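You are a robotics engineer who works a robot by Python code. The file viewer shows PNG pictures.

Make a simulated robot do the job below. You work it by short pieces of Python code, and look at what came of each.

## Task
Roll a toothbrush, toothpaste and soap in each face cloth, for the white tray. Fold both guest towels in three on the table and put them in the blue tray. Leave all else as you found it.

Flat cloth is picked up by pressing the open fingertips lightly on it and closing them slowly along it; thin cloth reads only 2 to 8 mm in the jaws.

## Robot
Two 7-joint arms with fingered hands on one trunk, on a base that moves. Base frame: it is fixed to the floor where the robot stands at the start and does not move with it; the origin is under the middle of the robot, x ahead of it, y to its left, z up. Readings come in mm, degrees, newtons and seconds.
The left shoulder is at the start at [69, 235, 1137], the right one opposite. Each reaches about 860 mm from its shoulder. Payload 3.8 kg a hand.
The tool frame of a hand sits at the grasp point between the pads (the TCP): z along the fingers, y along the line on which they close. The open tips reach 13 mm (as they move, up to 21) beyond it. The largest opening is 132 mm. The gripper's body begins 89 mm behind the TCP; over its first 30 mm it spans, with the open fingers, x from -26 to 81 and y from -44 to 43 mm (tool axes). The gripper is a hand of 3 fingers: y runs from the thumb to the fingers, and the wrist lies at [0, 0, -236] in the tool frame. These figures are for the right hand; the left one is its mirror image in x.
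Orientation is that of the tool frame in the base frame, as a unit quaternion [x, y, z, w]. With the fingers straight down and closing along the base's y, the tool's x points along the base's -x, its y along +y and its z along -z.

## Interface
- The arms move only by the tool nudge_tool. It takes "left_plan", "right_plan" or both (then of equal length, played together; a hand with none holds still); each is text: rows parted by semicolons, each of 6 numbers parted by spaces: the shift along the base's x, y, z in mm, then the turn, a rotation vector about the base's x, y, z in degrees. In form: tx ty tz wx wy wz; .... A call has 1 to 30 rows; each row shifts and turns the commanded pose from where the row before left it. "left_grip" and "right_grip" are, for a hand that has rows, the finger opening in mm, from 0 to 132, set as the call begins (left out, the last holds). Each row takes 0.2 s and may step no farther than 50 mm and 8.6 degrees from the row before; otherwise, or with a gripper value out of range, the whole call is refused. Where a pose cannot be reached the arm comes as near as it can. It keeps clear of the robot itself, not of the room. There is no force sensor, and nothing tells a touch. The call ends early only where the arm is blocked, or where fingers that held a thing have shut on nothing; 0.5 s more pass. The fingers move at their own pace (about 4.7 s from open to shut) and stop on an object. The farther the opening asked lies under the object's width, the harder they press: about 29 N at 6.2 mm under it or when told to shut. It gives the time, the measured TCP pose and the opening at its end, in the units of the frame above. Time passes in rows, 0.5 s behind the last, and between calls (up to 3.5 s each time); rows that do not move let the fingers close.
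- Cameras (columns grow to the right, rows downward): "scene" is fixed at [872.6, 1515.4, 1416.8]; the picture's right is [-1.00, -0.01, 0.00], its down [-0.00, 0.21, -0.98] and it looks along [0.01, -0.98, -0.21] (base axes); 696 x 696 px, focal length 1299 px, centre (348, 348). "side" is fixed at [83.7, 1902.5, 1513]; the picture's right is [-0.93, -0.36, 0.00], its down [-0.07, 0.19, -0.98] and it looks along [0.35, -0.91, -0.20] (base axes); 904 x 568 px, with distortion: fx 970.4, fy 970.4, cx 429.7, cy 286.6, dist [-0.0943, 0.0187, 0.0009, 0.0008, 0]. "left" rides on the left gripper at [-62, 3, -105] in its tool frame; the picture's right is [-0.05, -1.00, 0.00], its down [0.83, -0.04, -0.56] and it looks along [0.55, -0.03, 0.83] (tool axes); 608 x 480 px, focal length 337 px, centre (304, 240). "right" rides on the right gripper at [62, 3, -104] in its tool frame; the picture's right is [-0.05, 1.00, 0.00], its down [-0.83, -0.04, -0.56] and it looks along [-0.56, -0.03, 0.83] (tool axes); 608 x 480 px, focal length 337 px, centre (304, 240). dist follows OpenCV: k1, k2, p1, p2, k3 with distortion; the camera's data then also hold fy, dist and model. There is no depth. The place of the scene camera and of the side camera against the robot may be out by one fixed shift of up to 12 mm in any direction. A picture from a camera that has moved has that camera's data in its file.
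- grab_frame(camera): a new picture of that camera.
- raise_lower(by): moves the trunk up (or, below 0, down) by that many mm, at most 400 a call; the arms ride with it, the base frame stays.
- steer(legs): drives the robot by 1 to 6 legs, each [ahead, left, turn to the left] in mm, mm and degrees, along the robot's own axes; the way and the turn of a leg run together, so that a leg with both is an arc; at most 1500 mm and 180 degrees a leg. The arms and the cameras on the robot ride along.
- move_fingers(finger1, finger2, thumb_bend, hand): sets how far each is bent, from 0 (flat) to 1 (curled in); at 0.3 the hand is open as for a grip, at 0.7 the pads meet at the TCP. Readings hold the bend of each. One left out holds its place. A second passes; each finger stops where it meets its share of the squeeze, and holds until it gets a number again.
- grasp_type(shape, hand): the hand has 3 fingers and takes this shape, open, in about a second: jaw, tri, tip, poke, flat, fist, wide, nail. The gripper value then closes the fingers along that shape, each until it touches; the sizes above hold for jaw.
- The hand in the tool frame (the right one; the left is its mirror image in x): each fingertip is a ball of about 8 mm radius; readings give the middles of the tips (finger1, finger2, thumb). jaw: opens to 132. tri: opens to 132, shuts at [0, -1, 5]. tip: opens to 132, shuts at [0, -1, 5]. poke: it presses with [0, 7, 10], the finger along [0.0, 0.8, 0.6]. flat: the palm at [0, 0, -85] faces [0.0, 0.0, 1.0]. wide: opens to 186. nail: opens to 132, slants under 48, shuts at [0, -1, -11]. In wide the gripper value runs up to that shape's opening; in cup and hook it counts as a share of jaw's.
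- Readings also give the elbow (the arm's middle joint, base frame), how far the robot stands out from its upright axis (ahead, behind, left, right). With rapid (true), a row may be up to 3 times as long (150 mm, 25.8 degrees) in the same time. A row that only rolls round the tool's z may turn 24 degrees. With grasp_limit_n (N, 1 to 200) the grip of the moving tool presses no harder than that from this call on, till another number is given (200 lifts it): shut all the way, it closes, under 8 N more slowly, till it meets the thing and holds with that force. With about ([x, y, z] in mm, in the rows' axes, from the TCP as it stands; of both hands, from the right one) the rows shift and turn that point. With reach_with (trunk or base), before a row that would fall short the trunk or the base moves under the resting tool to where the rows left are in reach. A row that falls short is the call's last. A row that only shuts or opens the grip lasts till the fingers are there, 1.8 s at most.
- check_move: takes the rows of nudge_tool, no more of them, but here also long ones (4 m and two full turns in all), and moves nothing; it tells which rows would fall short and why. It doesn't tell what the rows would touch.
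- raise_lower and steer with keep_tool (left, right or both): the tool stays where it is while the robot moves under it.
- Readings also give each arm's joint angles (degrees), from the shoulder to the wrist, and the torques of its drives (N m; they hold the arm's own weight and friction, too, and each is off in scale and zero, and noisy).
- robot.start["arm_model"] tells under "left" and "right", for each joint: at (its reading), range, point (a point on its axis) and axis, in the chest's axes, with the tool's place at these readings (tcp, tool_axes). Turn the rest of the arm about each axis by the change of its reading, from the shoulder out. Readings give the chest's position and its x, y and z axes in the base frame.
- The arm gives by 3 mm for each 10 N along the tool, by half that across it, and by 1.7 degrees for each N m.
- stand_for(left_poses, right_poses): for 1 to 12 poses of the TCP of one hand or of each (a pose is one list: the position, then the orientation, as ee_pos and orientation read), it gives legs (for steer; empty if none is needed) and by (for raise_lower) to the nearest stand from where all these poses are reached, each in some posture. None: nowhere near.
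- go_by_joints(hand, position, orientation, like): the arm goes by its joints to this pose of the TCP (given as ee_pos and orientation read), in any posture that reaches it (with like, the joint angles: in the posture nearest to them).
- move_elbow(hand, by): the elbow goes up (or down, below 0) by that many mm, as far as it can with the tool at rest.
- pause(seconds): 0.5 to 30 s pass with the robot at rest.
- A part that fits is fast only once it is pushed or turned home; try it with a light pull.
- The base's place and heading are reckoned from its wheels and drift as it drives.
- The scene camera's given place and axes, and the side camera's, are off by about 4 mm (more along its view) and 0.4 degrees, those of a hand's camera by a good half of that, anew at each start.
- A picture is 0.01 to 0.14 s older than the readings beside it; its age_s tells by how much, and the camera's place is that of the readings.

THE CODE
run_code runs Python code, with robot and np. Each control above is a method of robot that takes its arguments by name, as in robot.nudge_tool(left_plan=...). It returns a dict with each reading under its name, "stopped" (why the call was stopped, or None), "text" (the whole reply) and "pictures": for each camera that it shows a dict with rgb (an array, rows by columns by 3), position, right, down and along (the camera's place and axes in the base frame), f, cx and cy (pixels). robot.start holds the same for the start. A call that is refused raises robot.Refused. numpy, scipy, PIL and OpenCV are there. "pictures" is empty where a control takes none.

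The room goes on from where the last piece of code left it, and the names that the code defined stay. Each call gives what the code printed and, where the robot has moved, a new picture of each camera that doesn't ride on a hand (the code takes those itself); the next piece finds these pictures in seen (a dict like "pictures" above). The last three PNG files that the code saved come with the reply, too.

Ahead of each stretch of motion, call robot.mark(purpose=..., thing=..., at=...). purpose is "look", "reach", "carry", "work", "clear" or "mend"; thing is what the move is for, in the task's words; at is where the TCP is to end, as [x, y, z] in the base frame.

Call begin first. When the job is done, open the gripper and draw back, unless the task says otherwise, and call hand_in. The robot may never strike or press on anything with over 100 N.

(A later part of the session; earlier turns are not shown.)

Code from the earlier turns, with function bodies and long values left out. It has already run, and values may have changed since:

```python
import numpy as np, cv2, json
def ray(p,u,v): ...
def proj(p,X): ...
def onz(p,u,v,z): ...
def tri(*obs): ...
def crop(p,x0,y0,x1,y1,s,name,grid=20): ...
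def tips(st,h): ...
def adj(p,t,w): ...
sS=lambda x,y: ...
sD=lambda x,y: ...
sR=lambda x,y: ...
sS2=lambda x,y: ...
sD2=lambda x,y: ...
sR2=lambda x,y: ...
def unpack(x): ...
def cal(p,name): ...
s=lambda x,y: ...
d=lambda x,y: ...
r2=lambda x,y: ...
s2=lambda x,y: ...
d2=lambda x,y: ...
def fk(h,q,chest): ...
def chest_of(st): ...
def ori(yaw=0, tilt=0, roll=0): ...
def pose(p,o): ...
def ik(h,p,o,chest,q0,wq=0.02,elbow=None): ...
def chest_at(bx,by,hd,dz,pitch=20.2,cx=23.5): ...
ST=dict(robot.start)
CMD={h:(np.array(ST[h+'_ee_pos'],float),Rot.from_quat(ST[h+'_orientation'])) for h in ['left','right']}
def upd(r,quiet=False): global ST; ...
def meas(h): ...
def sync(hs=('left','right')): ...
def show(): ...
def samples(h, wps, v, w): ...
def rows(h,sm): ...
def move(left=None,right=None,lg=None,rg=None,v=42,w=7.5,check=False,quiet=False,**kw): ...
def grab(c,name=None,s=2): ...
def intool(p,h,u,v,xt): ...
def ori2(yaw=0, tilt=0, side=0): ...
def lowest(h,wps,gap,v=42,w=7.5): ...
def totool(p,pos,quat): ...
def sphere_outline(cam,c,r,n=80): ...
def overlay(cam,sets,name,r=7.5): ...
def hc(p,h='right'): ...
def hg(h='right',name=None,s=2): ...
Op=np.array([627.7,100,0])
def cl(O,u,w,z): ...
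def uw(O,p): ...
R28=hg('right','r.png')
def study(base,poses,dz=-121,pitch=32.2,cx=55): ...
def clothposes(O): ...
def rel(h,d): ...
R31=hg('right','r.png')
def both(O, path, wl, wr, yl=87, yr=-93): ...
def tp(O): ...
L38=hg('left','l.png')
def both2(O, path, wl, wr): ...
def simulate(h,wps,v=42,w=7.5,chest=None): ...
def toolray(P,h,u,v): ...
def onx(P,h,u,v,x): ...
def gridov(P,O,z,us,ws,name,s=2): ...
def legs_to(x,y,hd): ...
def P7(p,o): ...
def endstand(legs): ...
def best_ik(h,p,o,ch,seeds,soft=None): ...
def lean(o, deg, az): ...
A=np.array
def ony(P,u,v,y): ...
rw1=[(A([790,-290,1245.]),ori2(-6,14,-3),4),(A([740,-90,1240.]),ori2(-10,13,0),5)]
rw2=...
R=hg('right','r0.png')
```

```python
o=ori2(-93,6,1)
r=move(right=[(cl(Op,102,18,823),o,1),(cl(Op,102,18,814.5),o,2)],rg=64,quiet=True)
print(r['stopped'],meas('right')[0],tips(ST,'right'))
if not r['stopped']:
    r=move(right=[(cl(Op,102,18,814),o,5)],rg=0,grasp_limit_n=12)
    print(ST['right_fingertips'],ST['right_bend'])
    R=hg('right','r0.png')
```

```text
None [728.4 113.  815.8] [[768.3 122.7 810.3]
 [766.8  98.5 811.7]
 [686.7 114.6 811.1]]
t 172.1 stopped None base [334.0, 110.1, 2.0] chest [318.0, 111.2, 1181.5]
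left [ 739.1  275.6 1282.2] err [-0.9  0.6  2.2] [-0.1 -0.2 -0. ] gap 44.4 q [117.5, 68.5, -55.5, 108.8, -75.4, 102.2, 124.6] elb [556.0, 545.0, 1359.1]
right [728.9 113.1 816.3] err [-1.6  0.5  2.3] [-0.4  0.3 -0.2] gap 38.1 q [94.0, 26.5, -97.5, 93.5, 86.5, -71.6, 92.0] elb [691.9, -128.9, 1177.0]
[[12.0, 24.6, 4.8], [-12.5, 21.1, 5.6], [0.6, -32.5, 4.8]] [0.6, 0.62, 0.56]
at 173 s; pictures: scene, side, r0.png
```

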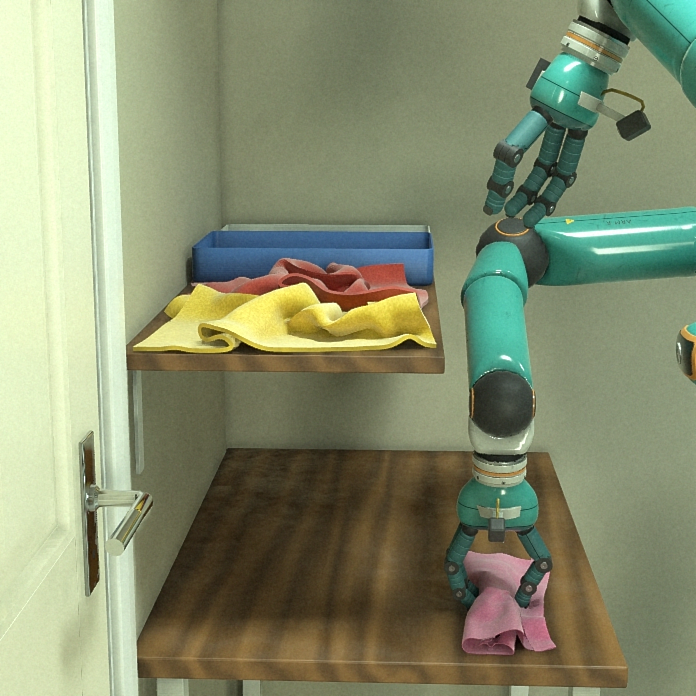

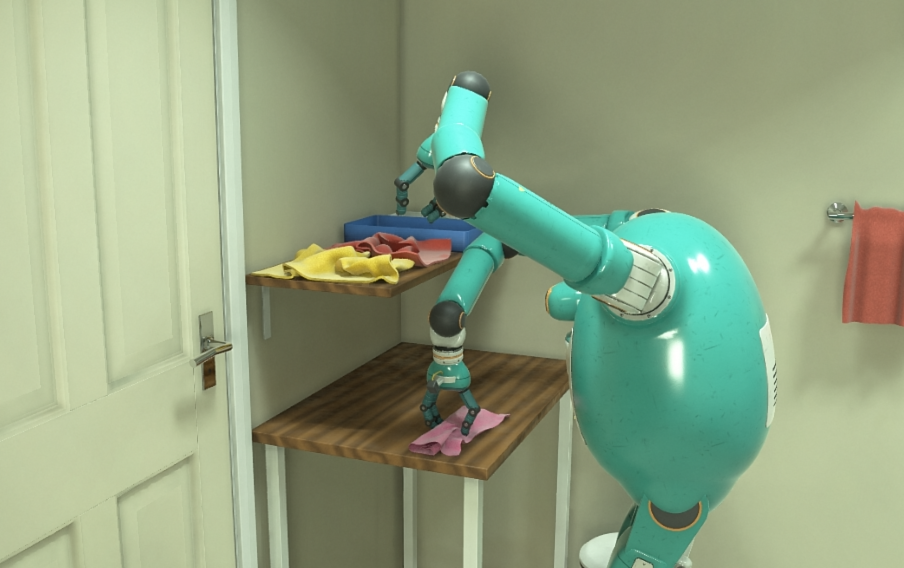

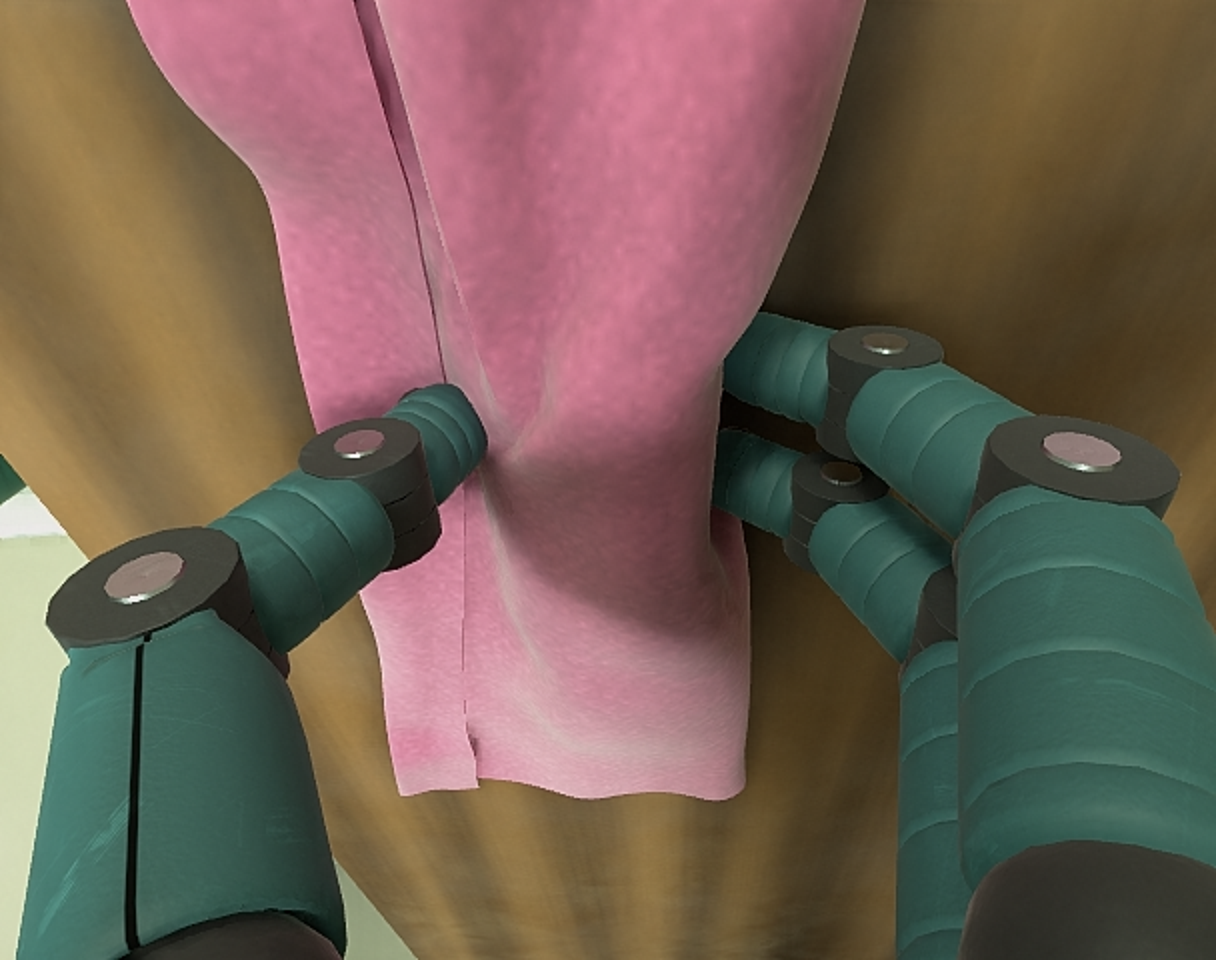

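```python
robot.mark(purpose="carry",thing="rolled face cloth",at=[918,-410,1156])
r=move(right=[(cl(Op,102,18,823),o,1),(cl(Op,100,14,850),o,1),(A([718,95,895.]),ori2(-91,6,1),2)])
print(ST['right_fingertips'])
R=hg('right','r0.png');S=grab('scene','s0.png');crop(S,400,440,620,640,6,'s.png',grid=1000)
```

```text
t 174.3 stopped stopped in row 4 (right hand): the held thing left the tool; the commanded pose is now the measured one base [334.0, 110.1, 2.0] chest [317.7, 111.2, 1181.6]
left [ 738.9  275.6 1282.2] err [-1.1  0.6  2.2] [-0.1 -0.2 -0. ] gap 44.4 q [117.4, 68.5, -55.6, 108.8, -75.4, 102.2, 124.6] elb [554.9, 545.1, 1359.1]
right [717.5  96.5 891.8] err [-0.5  1.5 -3.2] [-0.2 -0.1 -0.3] gap 13.4 q [100.5, 33.9, -93.6, 103.8, 91.6, -75.8, 92.5] elb [689.1, -158.1, 1228.9]
STOPPED time: 174.3
left_ee_pos: [738.9, 275.6, 1282.2]
left_orientation: [0.929, -0.293, 0.224, -0.037]
left_finger_gap: 44.4
left_shape: jaw
left_bend: [0.56, 0.56, 0.56]
left_fingertips: [[-12.3, 30.6, 5.7], [12.2, 31.1, 6.0], [0.0, -32.4, 3.4]]
left_joint angles: [117.4, 68.5, -55.6, 108.8, -75.4, 102.2, 124.6]
left_joint torques: [11.48, 1.92, 5.69, -2.06, -0.26, -0.3, -0.03]
left_elbow: [554.9, 545.1, 1359.1]
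right_ee_pos: [717.5, 96.5, 891.8]
right_orientation: [0.713, 0.698, -0.032, 0.045]
right_finger_gap: 13.4
right_shape: jaw
right_bend: [0.67, 0.69, 0.64]
right_fingertips: [[11.3, 13.6, 4.7], [-12.4, 9.9, 5.3], [0.1, -18.2, 4.5]]
right_joint angles: [100.5, 33.9, -93.6, 103.8, 91.6, -75.8, 92.5]
right_joint torques: [16.38, 2.77, 5.92, -0.21, 0.06, -0.09, 0.18]
right_elbow: [689.1, -158.1, 1228.9]
right joints allow a turn about the tool's z of: [80.0, -260.0]
trunk travel left (down, up): [-479.0, 2.0]
robot x, y, heading: [334.0, 110.1, 2.0]
stands out: [440.0, 280.0, 500.0, 340.0]
chest position: [317.7, 111.2, 1181.6]
chest axes: [[0.9905, 0.0335, -0.1335], [-0.0338, 0.9994, 0.0], [0.1335, 0.0045, 0.991]]
stopped in row 4 (right hand): the held thing left the tool; the commanded pose is now the measured one
[[11.3, 13.6, 4.7], [-12.4, 9.9, 5.3], [0.1, -18.2, 4.5]]
at 175 s; pictures: scene, side, r0.png, s0.png, s.png
```

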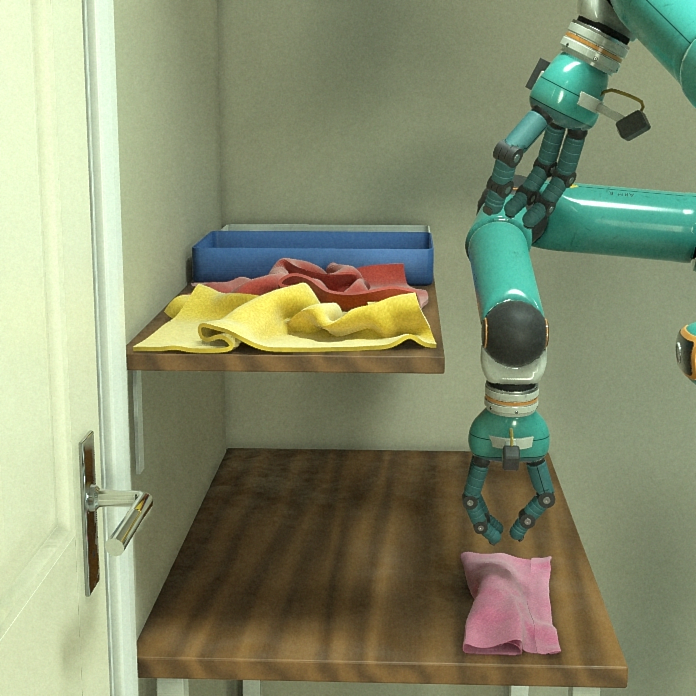

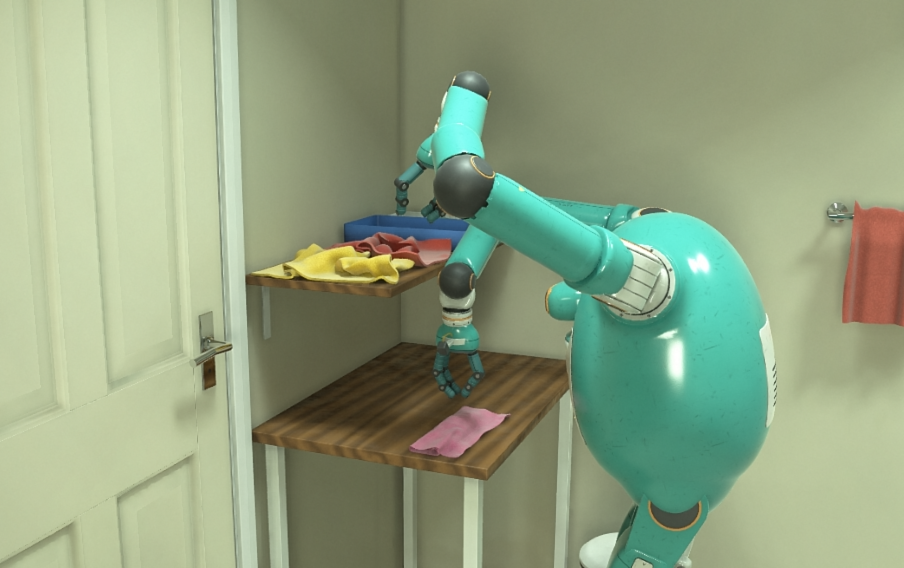

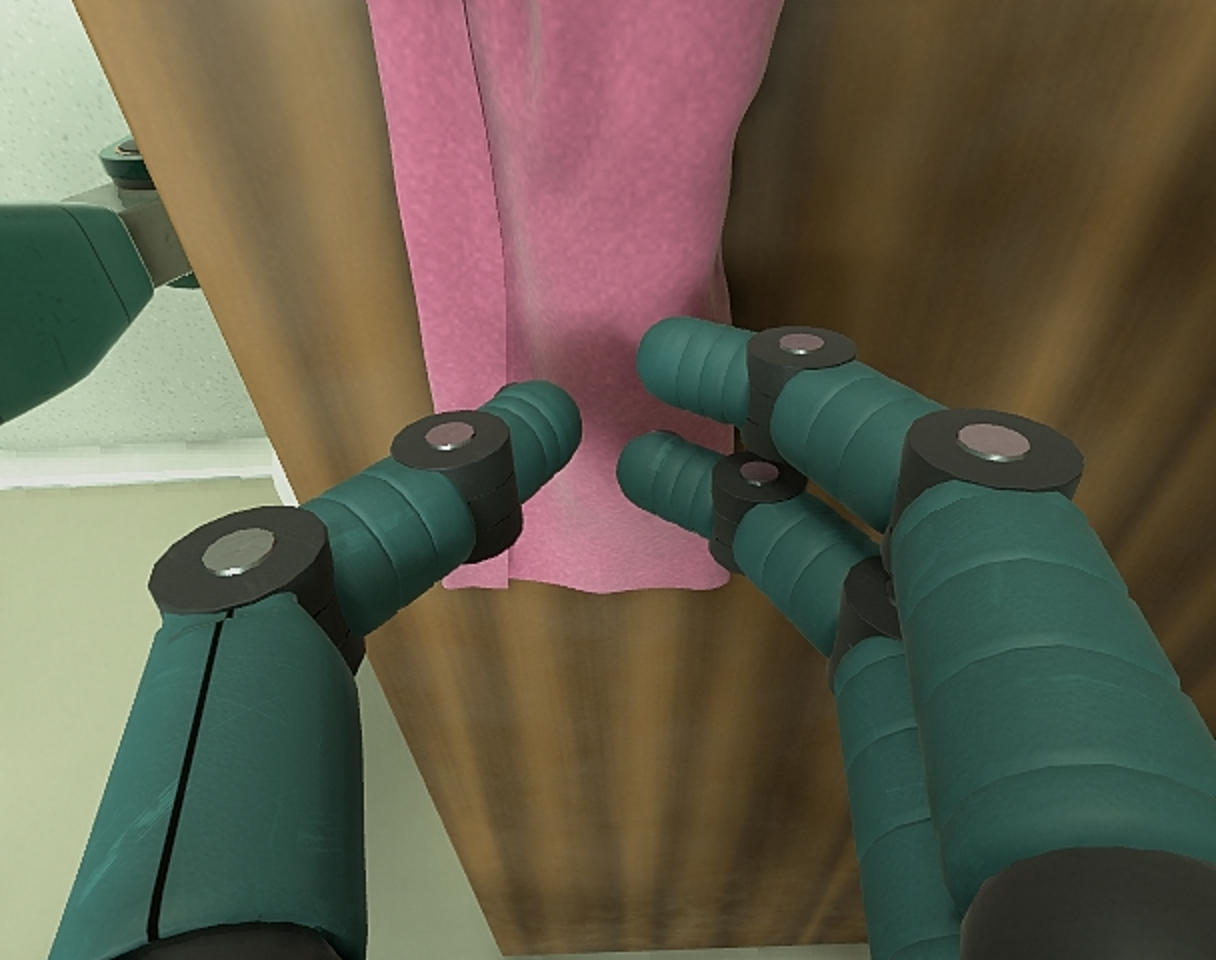

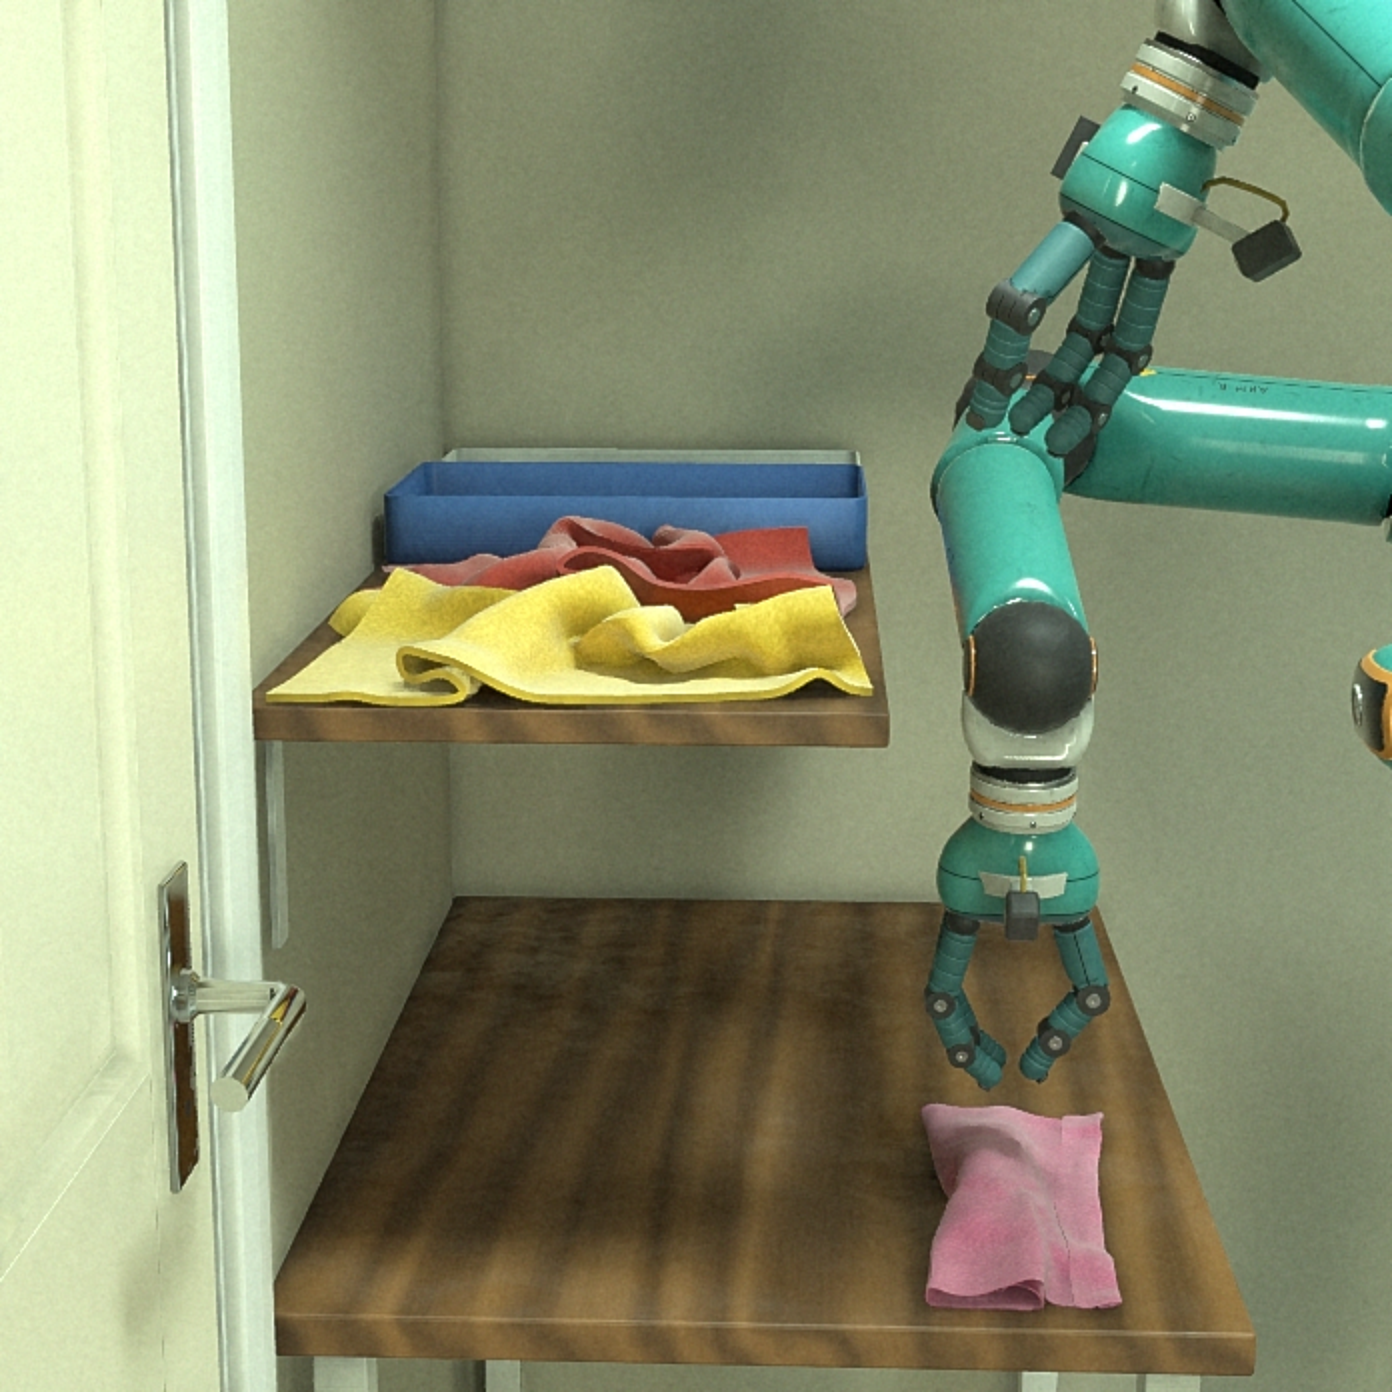

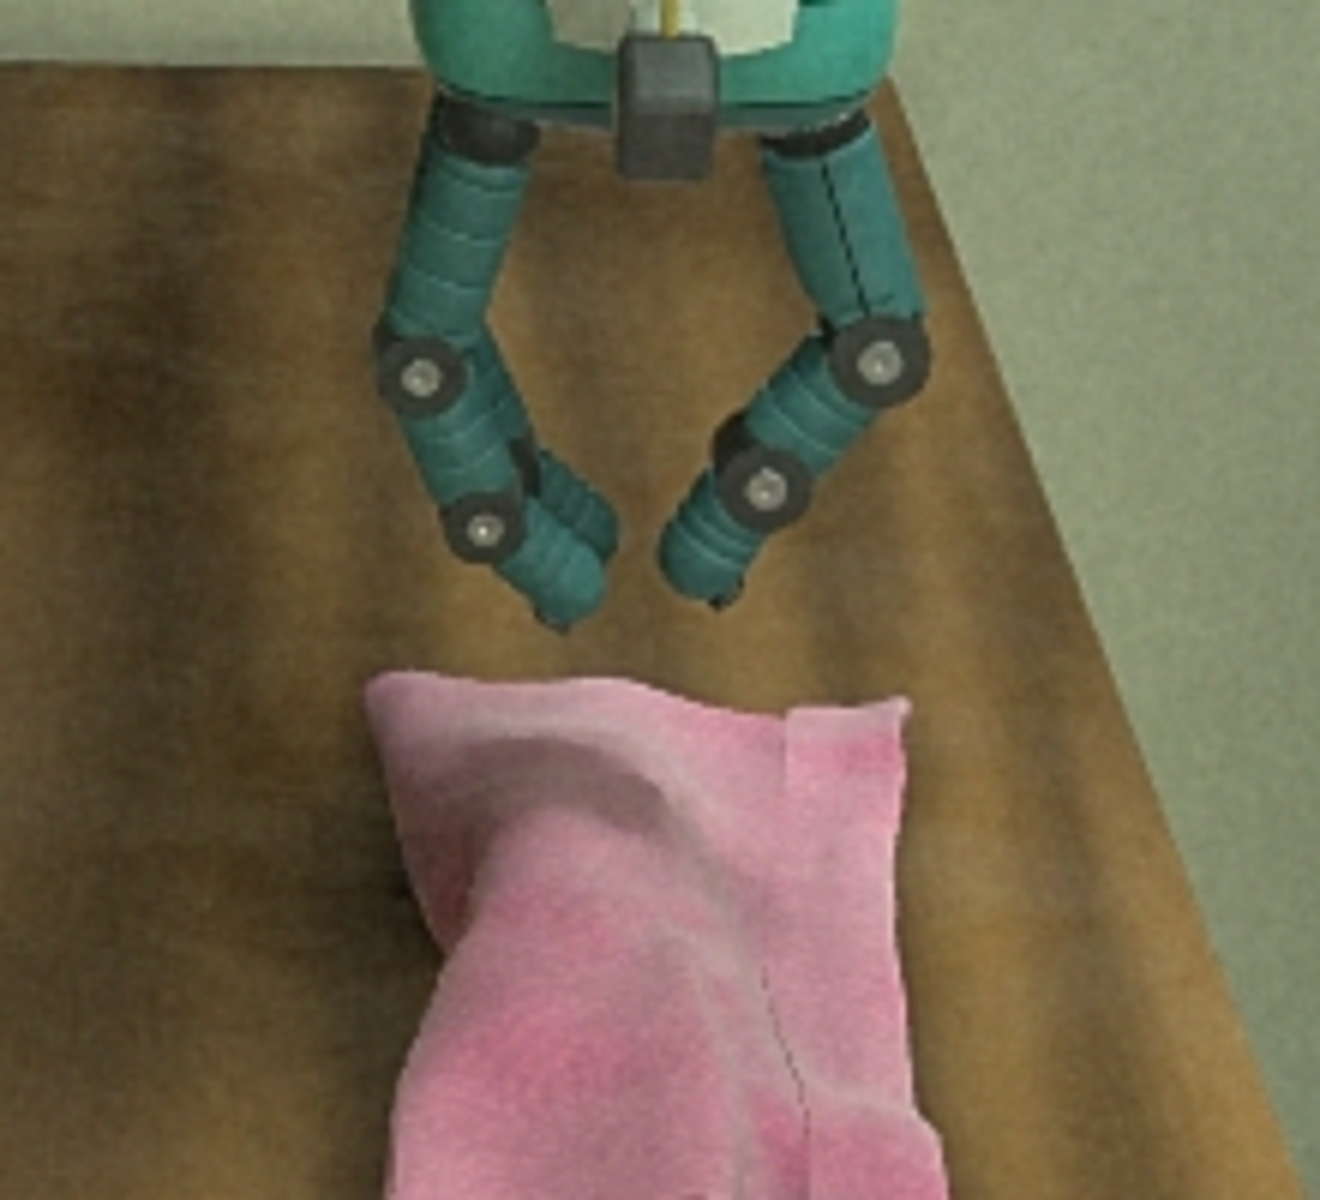

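```python
sync(); print(CMD['right'])
gridov(R,Op,812,list(range(55,150,10)),list(range(-102,120,20)),'g1.png')
D=grab('side','d0.png'); crop(D,395,390,525,470,9,'d.png',grid=1000)
crop(S,440,540,580,670,9,'s.png',grid=1000)
```

```text
(array([717.5,  96.5, 891.8]), Rotation.from_matrix(array([[ 0. ,  1. ,  0. ],
                            [ 1. , -0. , -0.1],
                            [-0.1,  0. , -1. ]])))
at 175 s; pictures: d0.png, d.png, s.png
```

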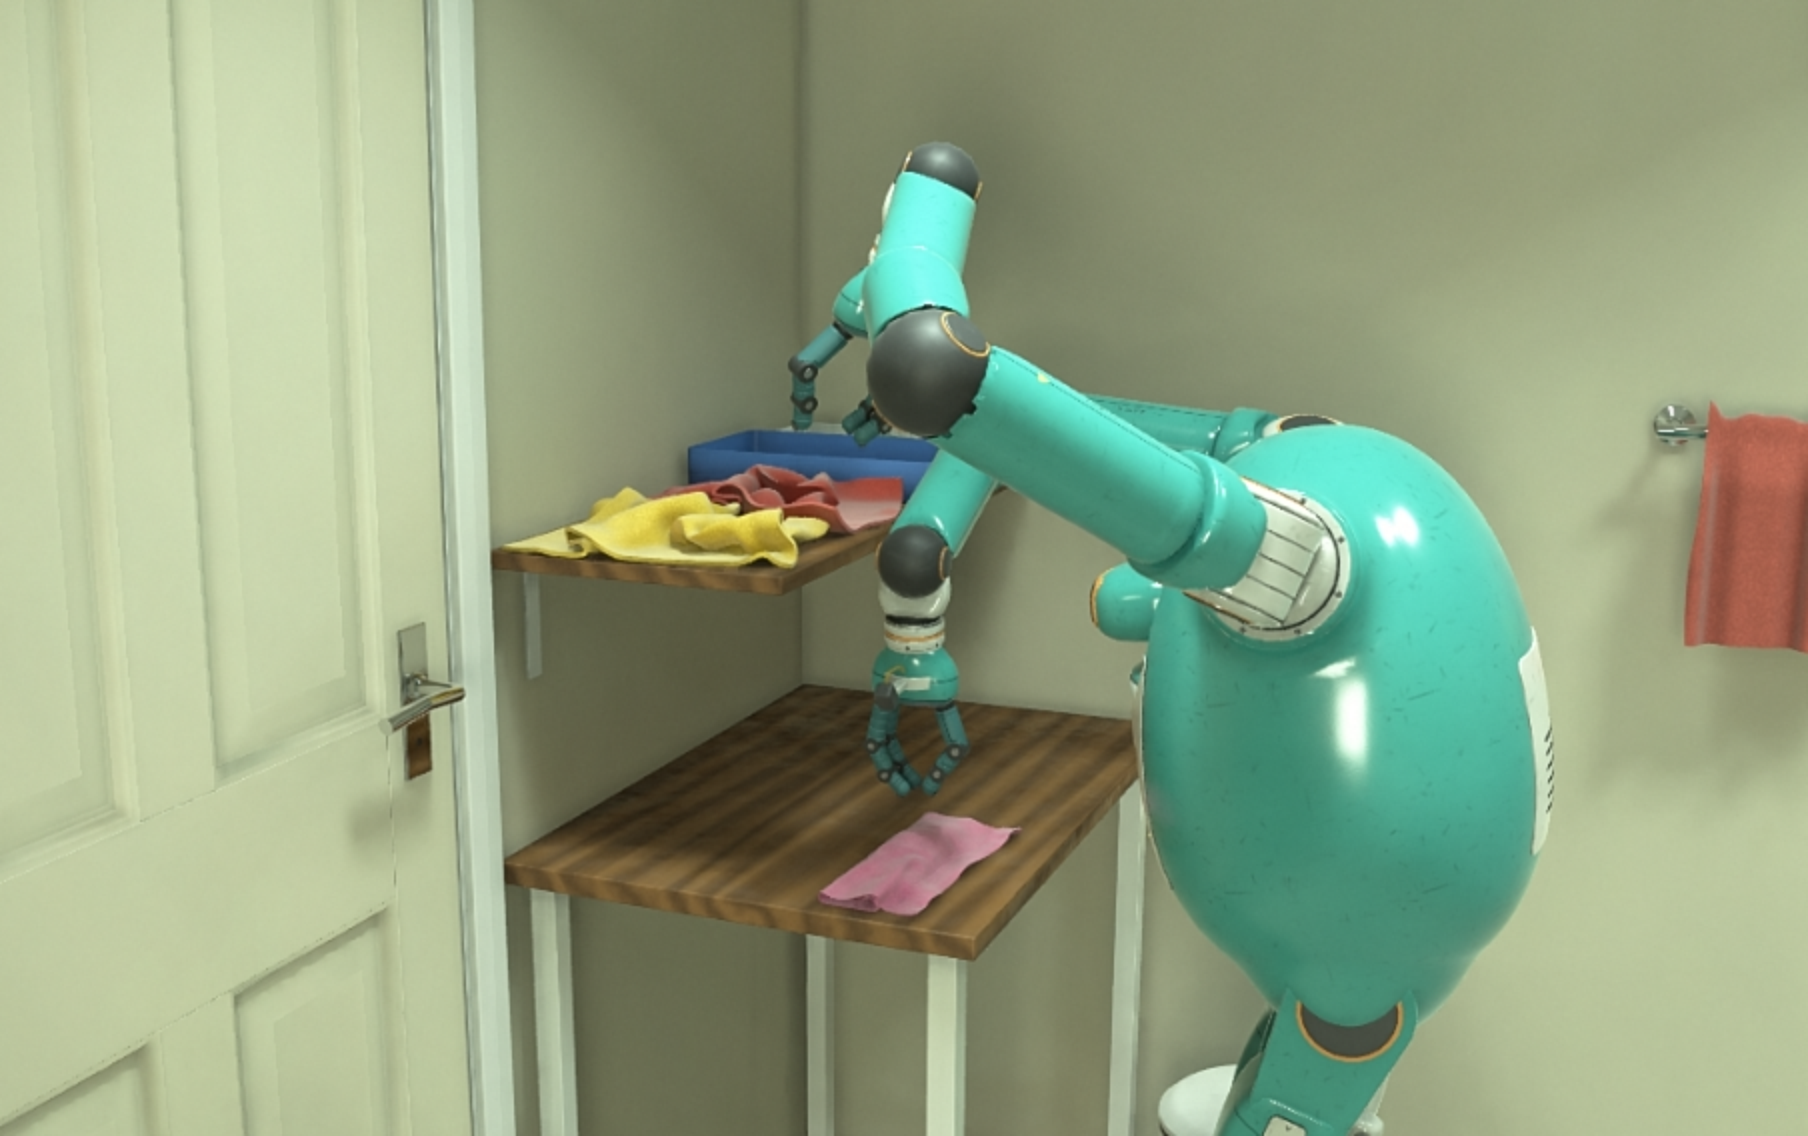

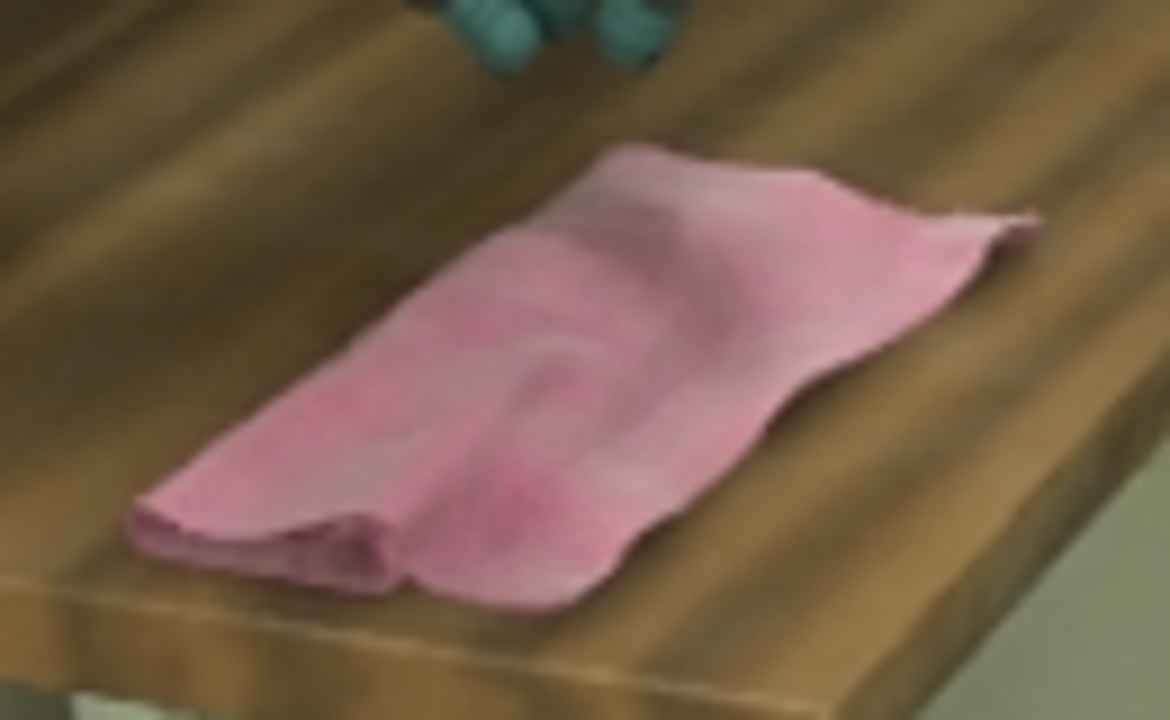

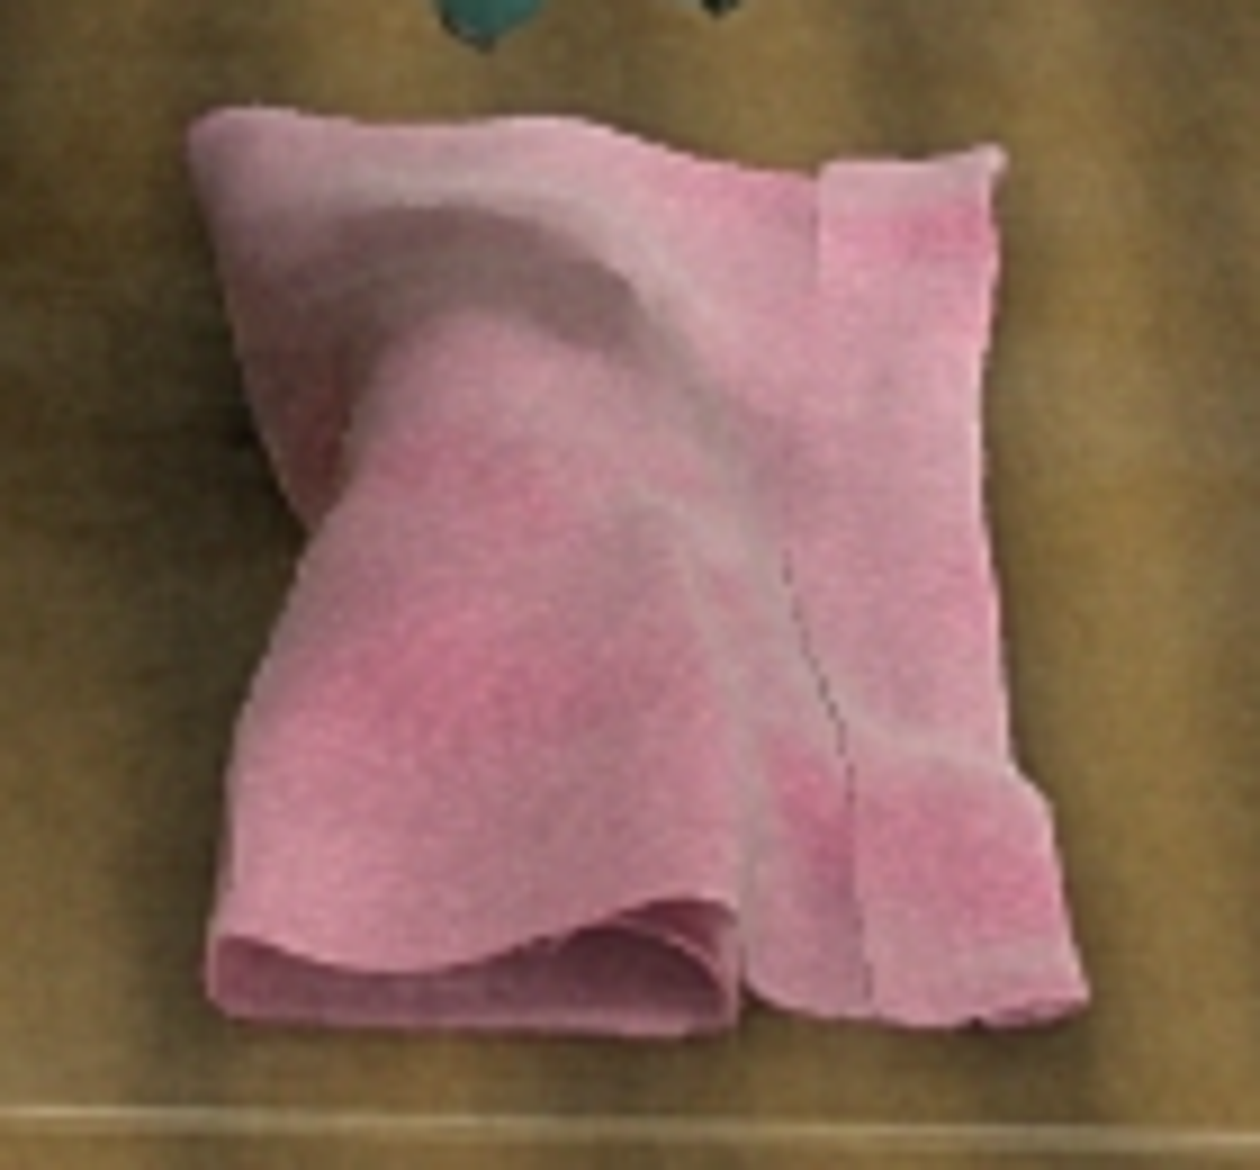

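```python
robot.mark(purpose="mend",thing="rolled face cloth",at=[float(v) for v in cl(Op,100,18,812)])
o=ori2(-93,0,1)
r=move(right=[(cl(Op,99,16,868),ori2(-92,3,1),3),(cl(Op,100,18,846),o,3)],rg=64)
R=hg('right','r0.png'); gridov(R,Op,812,list(range(55,150,10)),list(range(-102,120,20)),'g1.png')
```

```text
t 176.2 stopped None base [334.0, 110.1, 2.0] chest [318.1, 111.3, 1181.6]
left [ 739.2  275.6 1282.1] err [ 0.3  0.  -0.1] [0. 0. 0.] gap 44.4 q [117.5, 68.5, -55.6, 108.8, -75.4, 102.2, 124.6] elb [554.9, 545.1, 1359.1]
right [728.4 112.8 846. ] err [-0.1  0.1  0. ] [ 0.1  0.3 -0.2] gap 63.6 q [94.3, 33.0, -94.2, 100.5, 86.1, -68.5, 92.4] elb [689.9, -164.2, 1192.0]
at 176 s; pictures: scene, side, r0.png, g1.png
```

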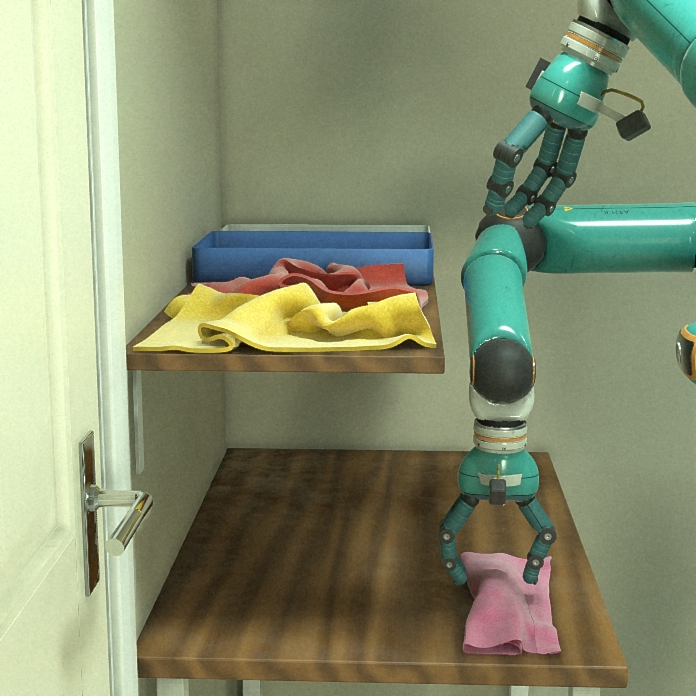

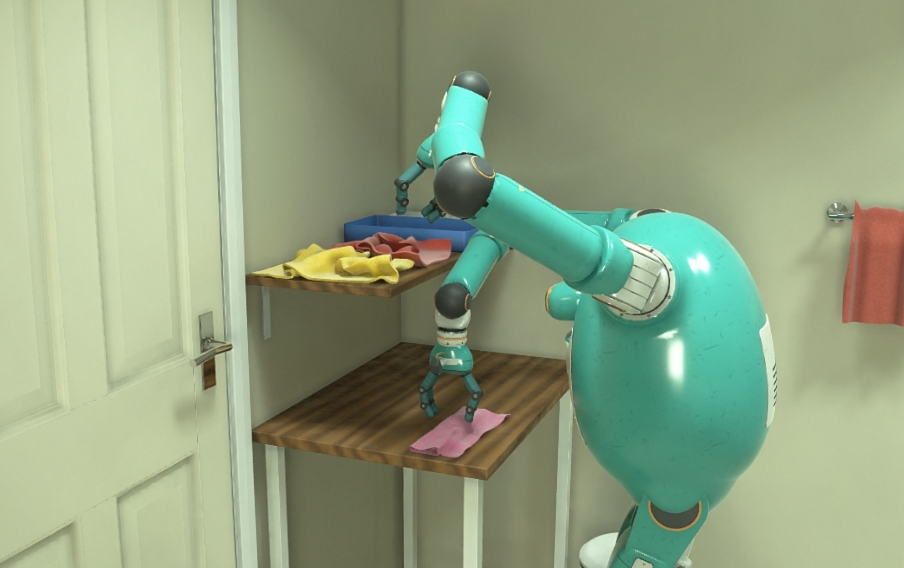

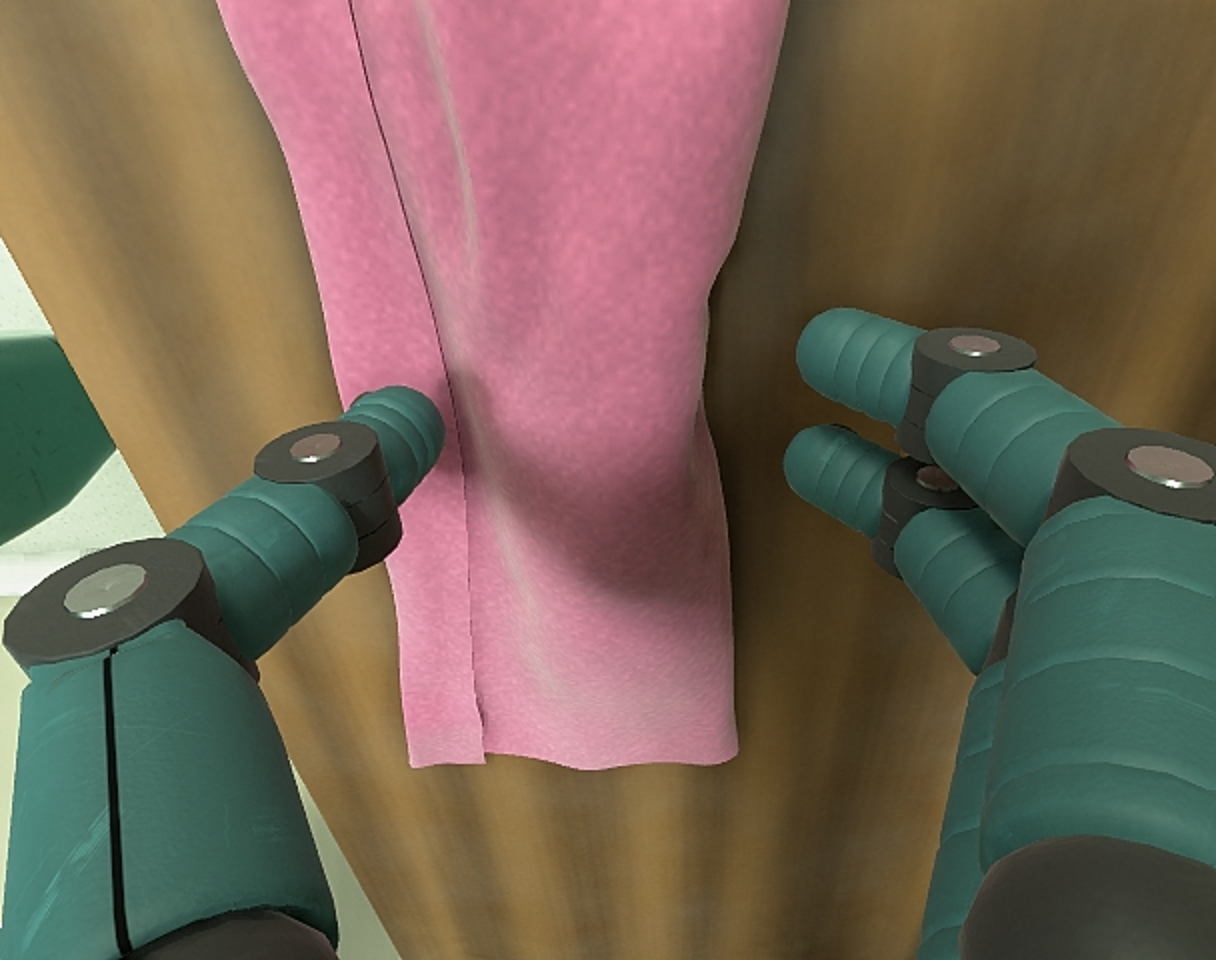

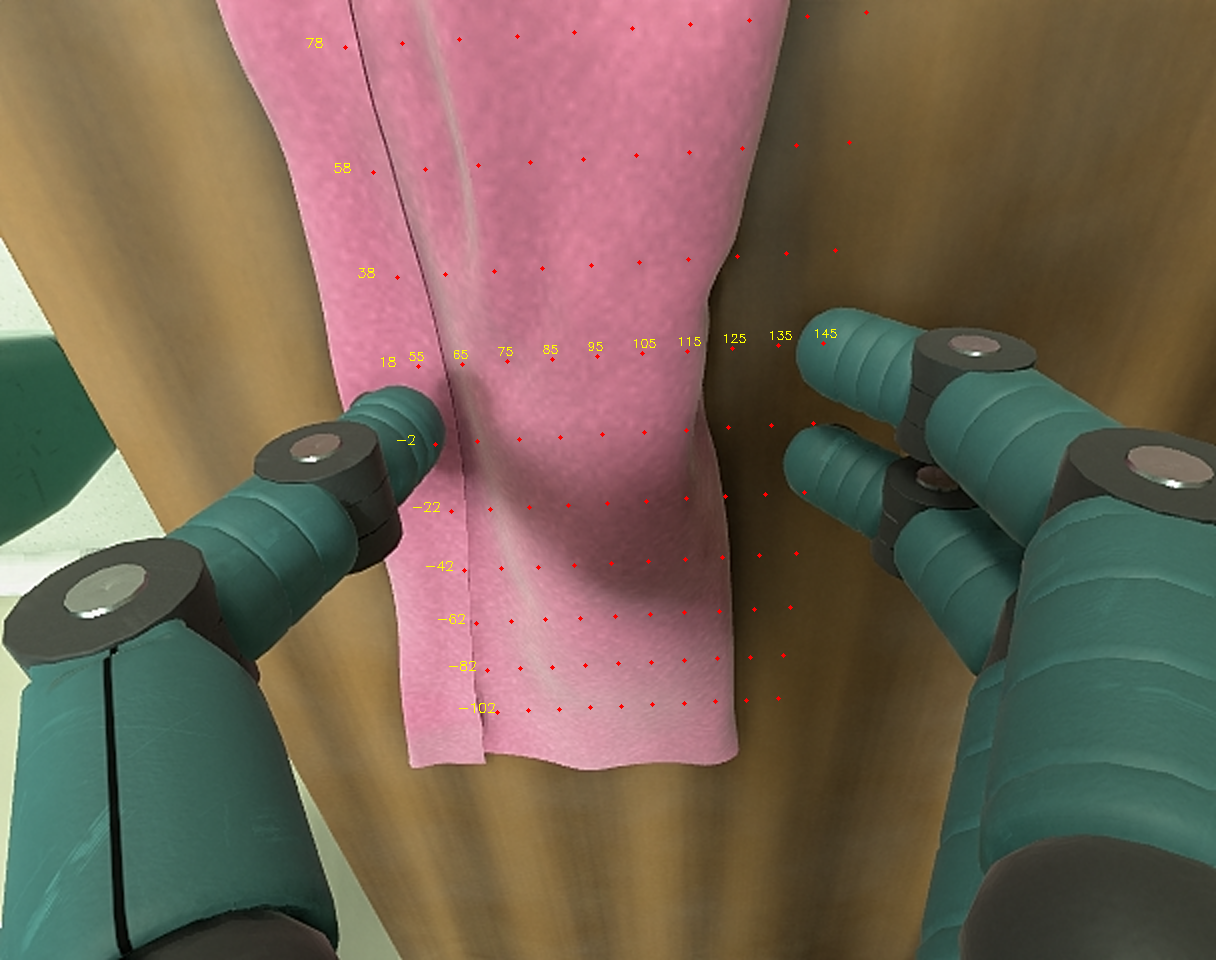

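```python
o=ori2(-93,0,1)
r=move(right=[(cl(Op,98,18,822),o,1),(cl(Op,98,18,812),o,2)],rg=57)
print(ST['right_fingertips'],tips(ST,'right'),ST['right_joint torques'])
R=hg('right','r0.png');S=grab('scene','s0.png');crop(S,430,540,580,670,9,'s.png',grid=1000)
```

```text
t 177.3 stopped None base [334.0, 110.1, 2.0] chest [317.8, 111.2, 1181.7]
left [ 739.2  275.6 1282.1] err [ 0.3  0.  -0.1] [0. 0. 0.] gap 44.4 q [117.4, 68.5, -55.6, 108.8, -75.4, 102.1, 124.6] elb [554.9, 545.1, 1359.1]
right [727.3 113.4 813.9] err [0.8 0.6 1.9] [ 0.2  0.3 -0.2] gap 56.3 q [91.1, 31.0, -95.7, 97.9, 83.2, -66.6, 92.3] elb [689.0, -159.0, 1171.0]
[[11.5, 35.5, 4.8], [-12.2, 36.3, 5.0], [-0.1, -36.9, 4.4]] [[763.4 122.9 809.5]
 [762.9  99.2 809.3]
 [690.5 115.4 809.1]] [14.12, 1.67, 4.87, 0.33, 0.02, 0.32, 0.1]
at 177 s; pictures: scene, side, r0.png, s0.png, s.png
```

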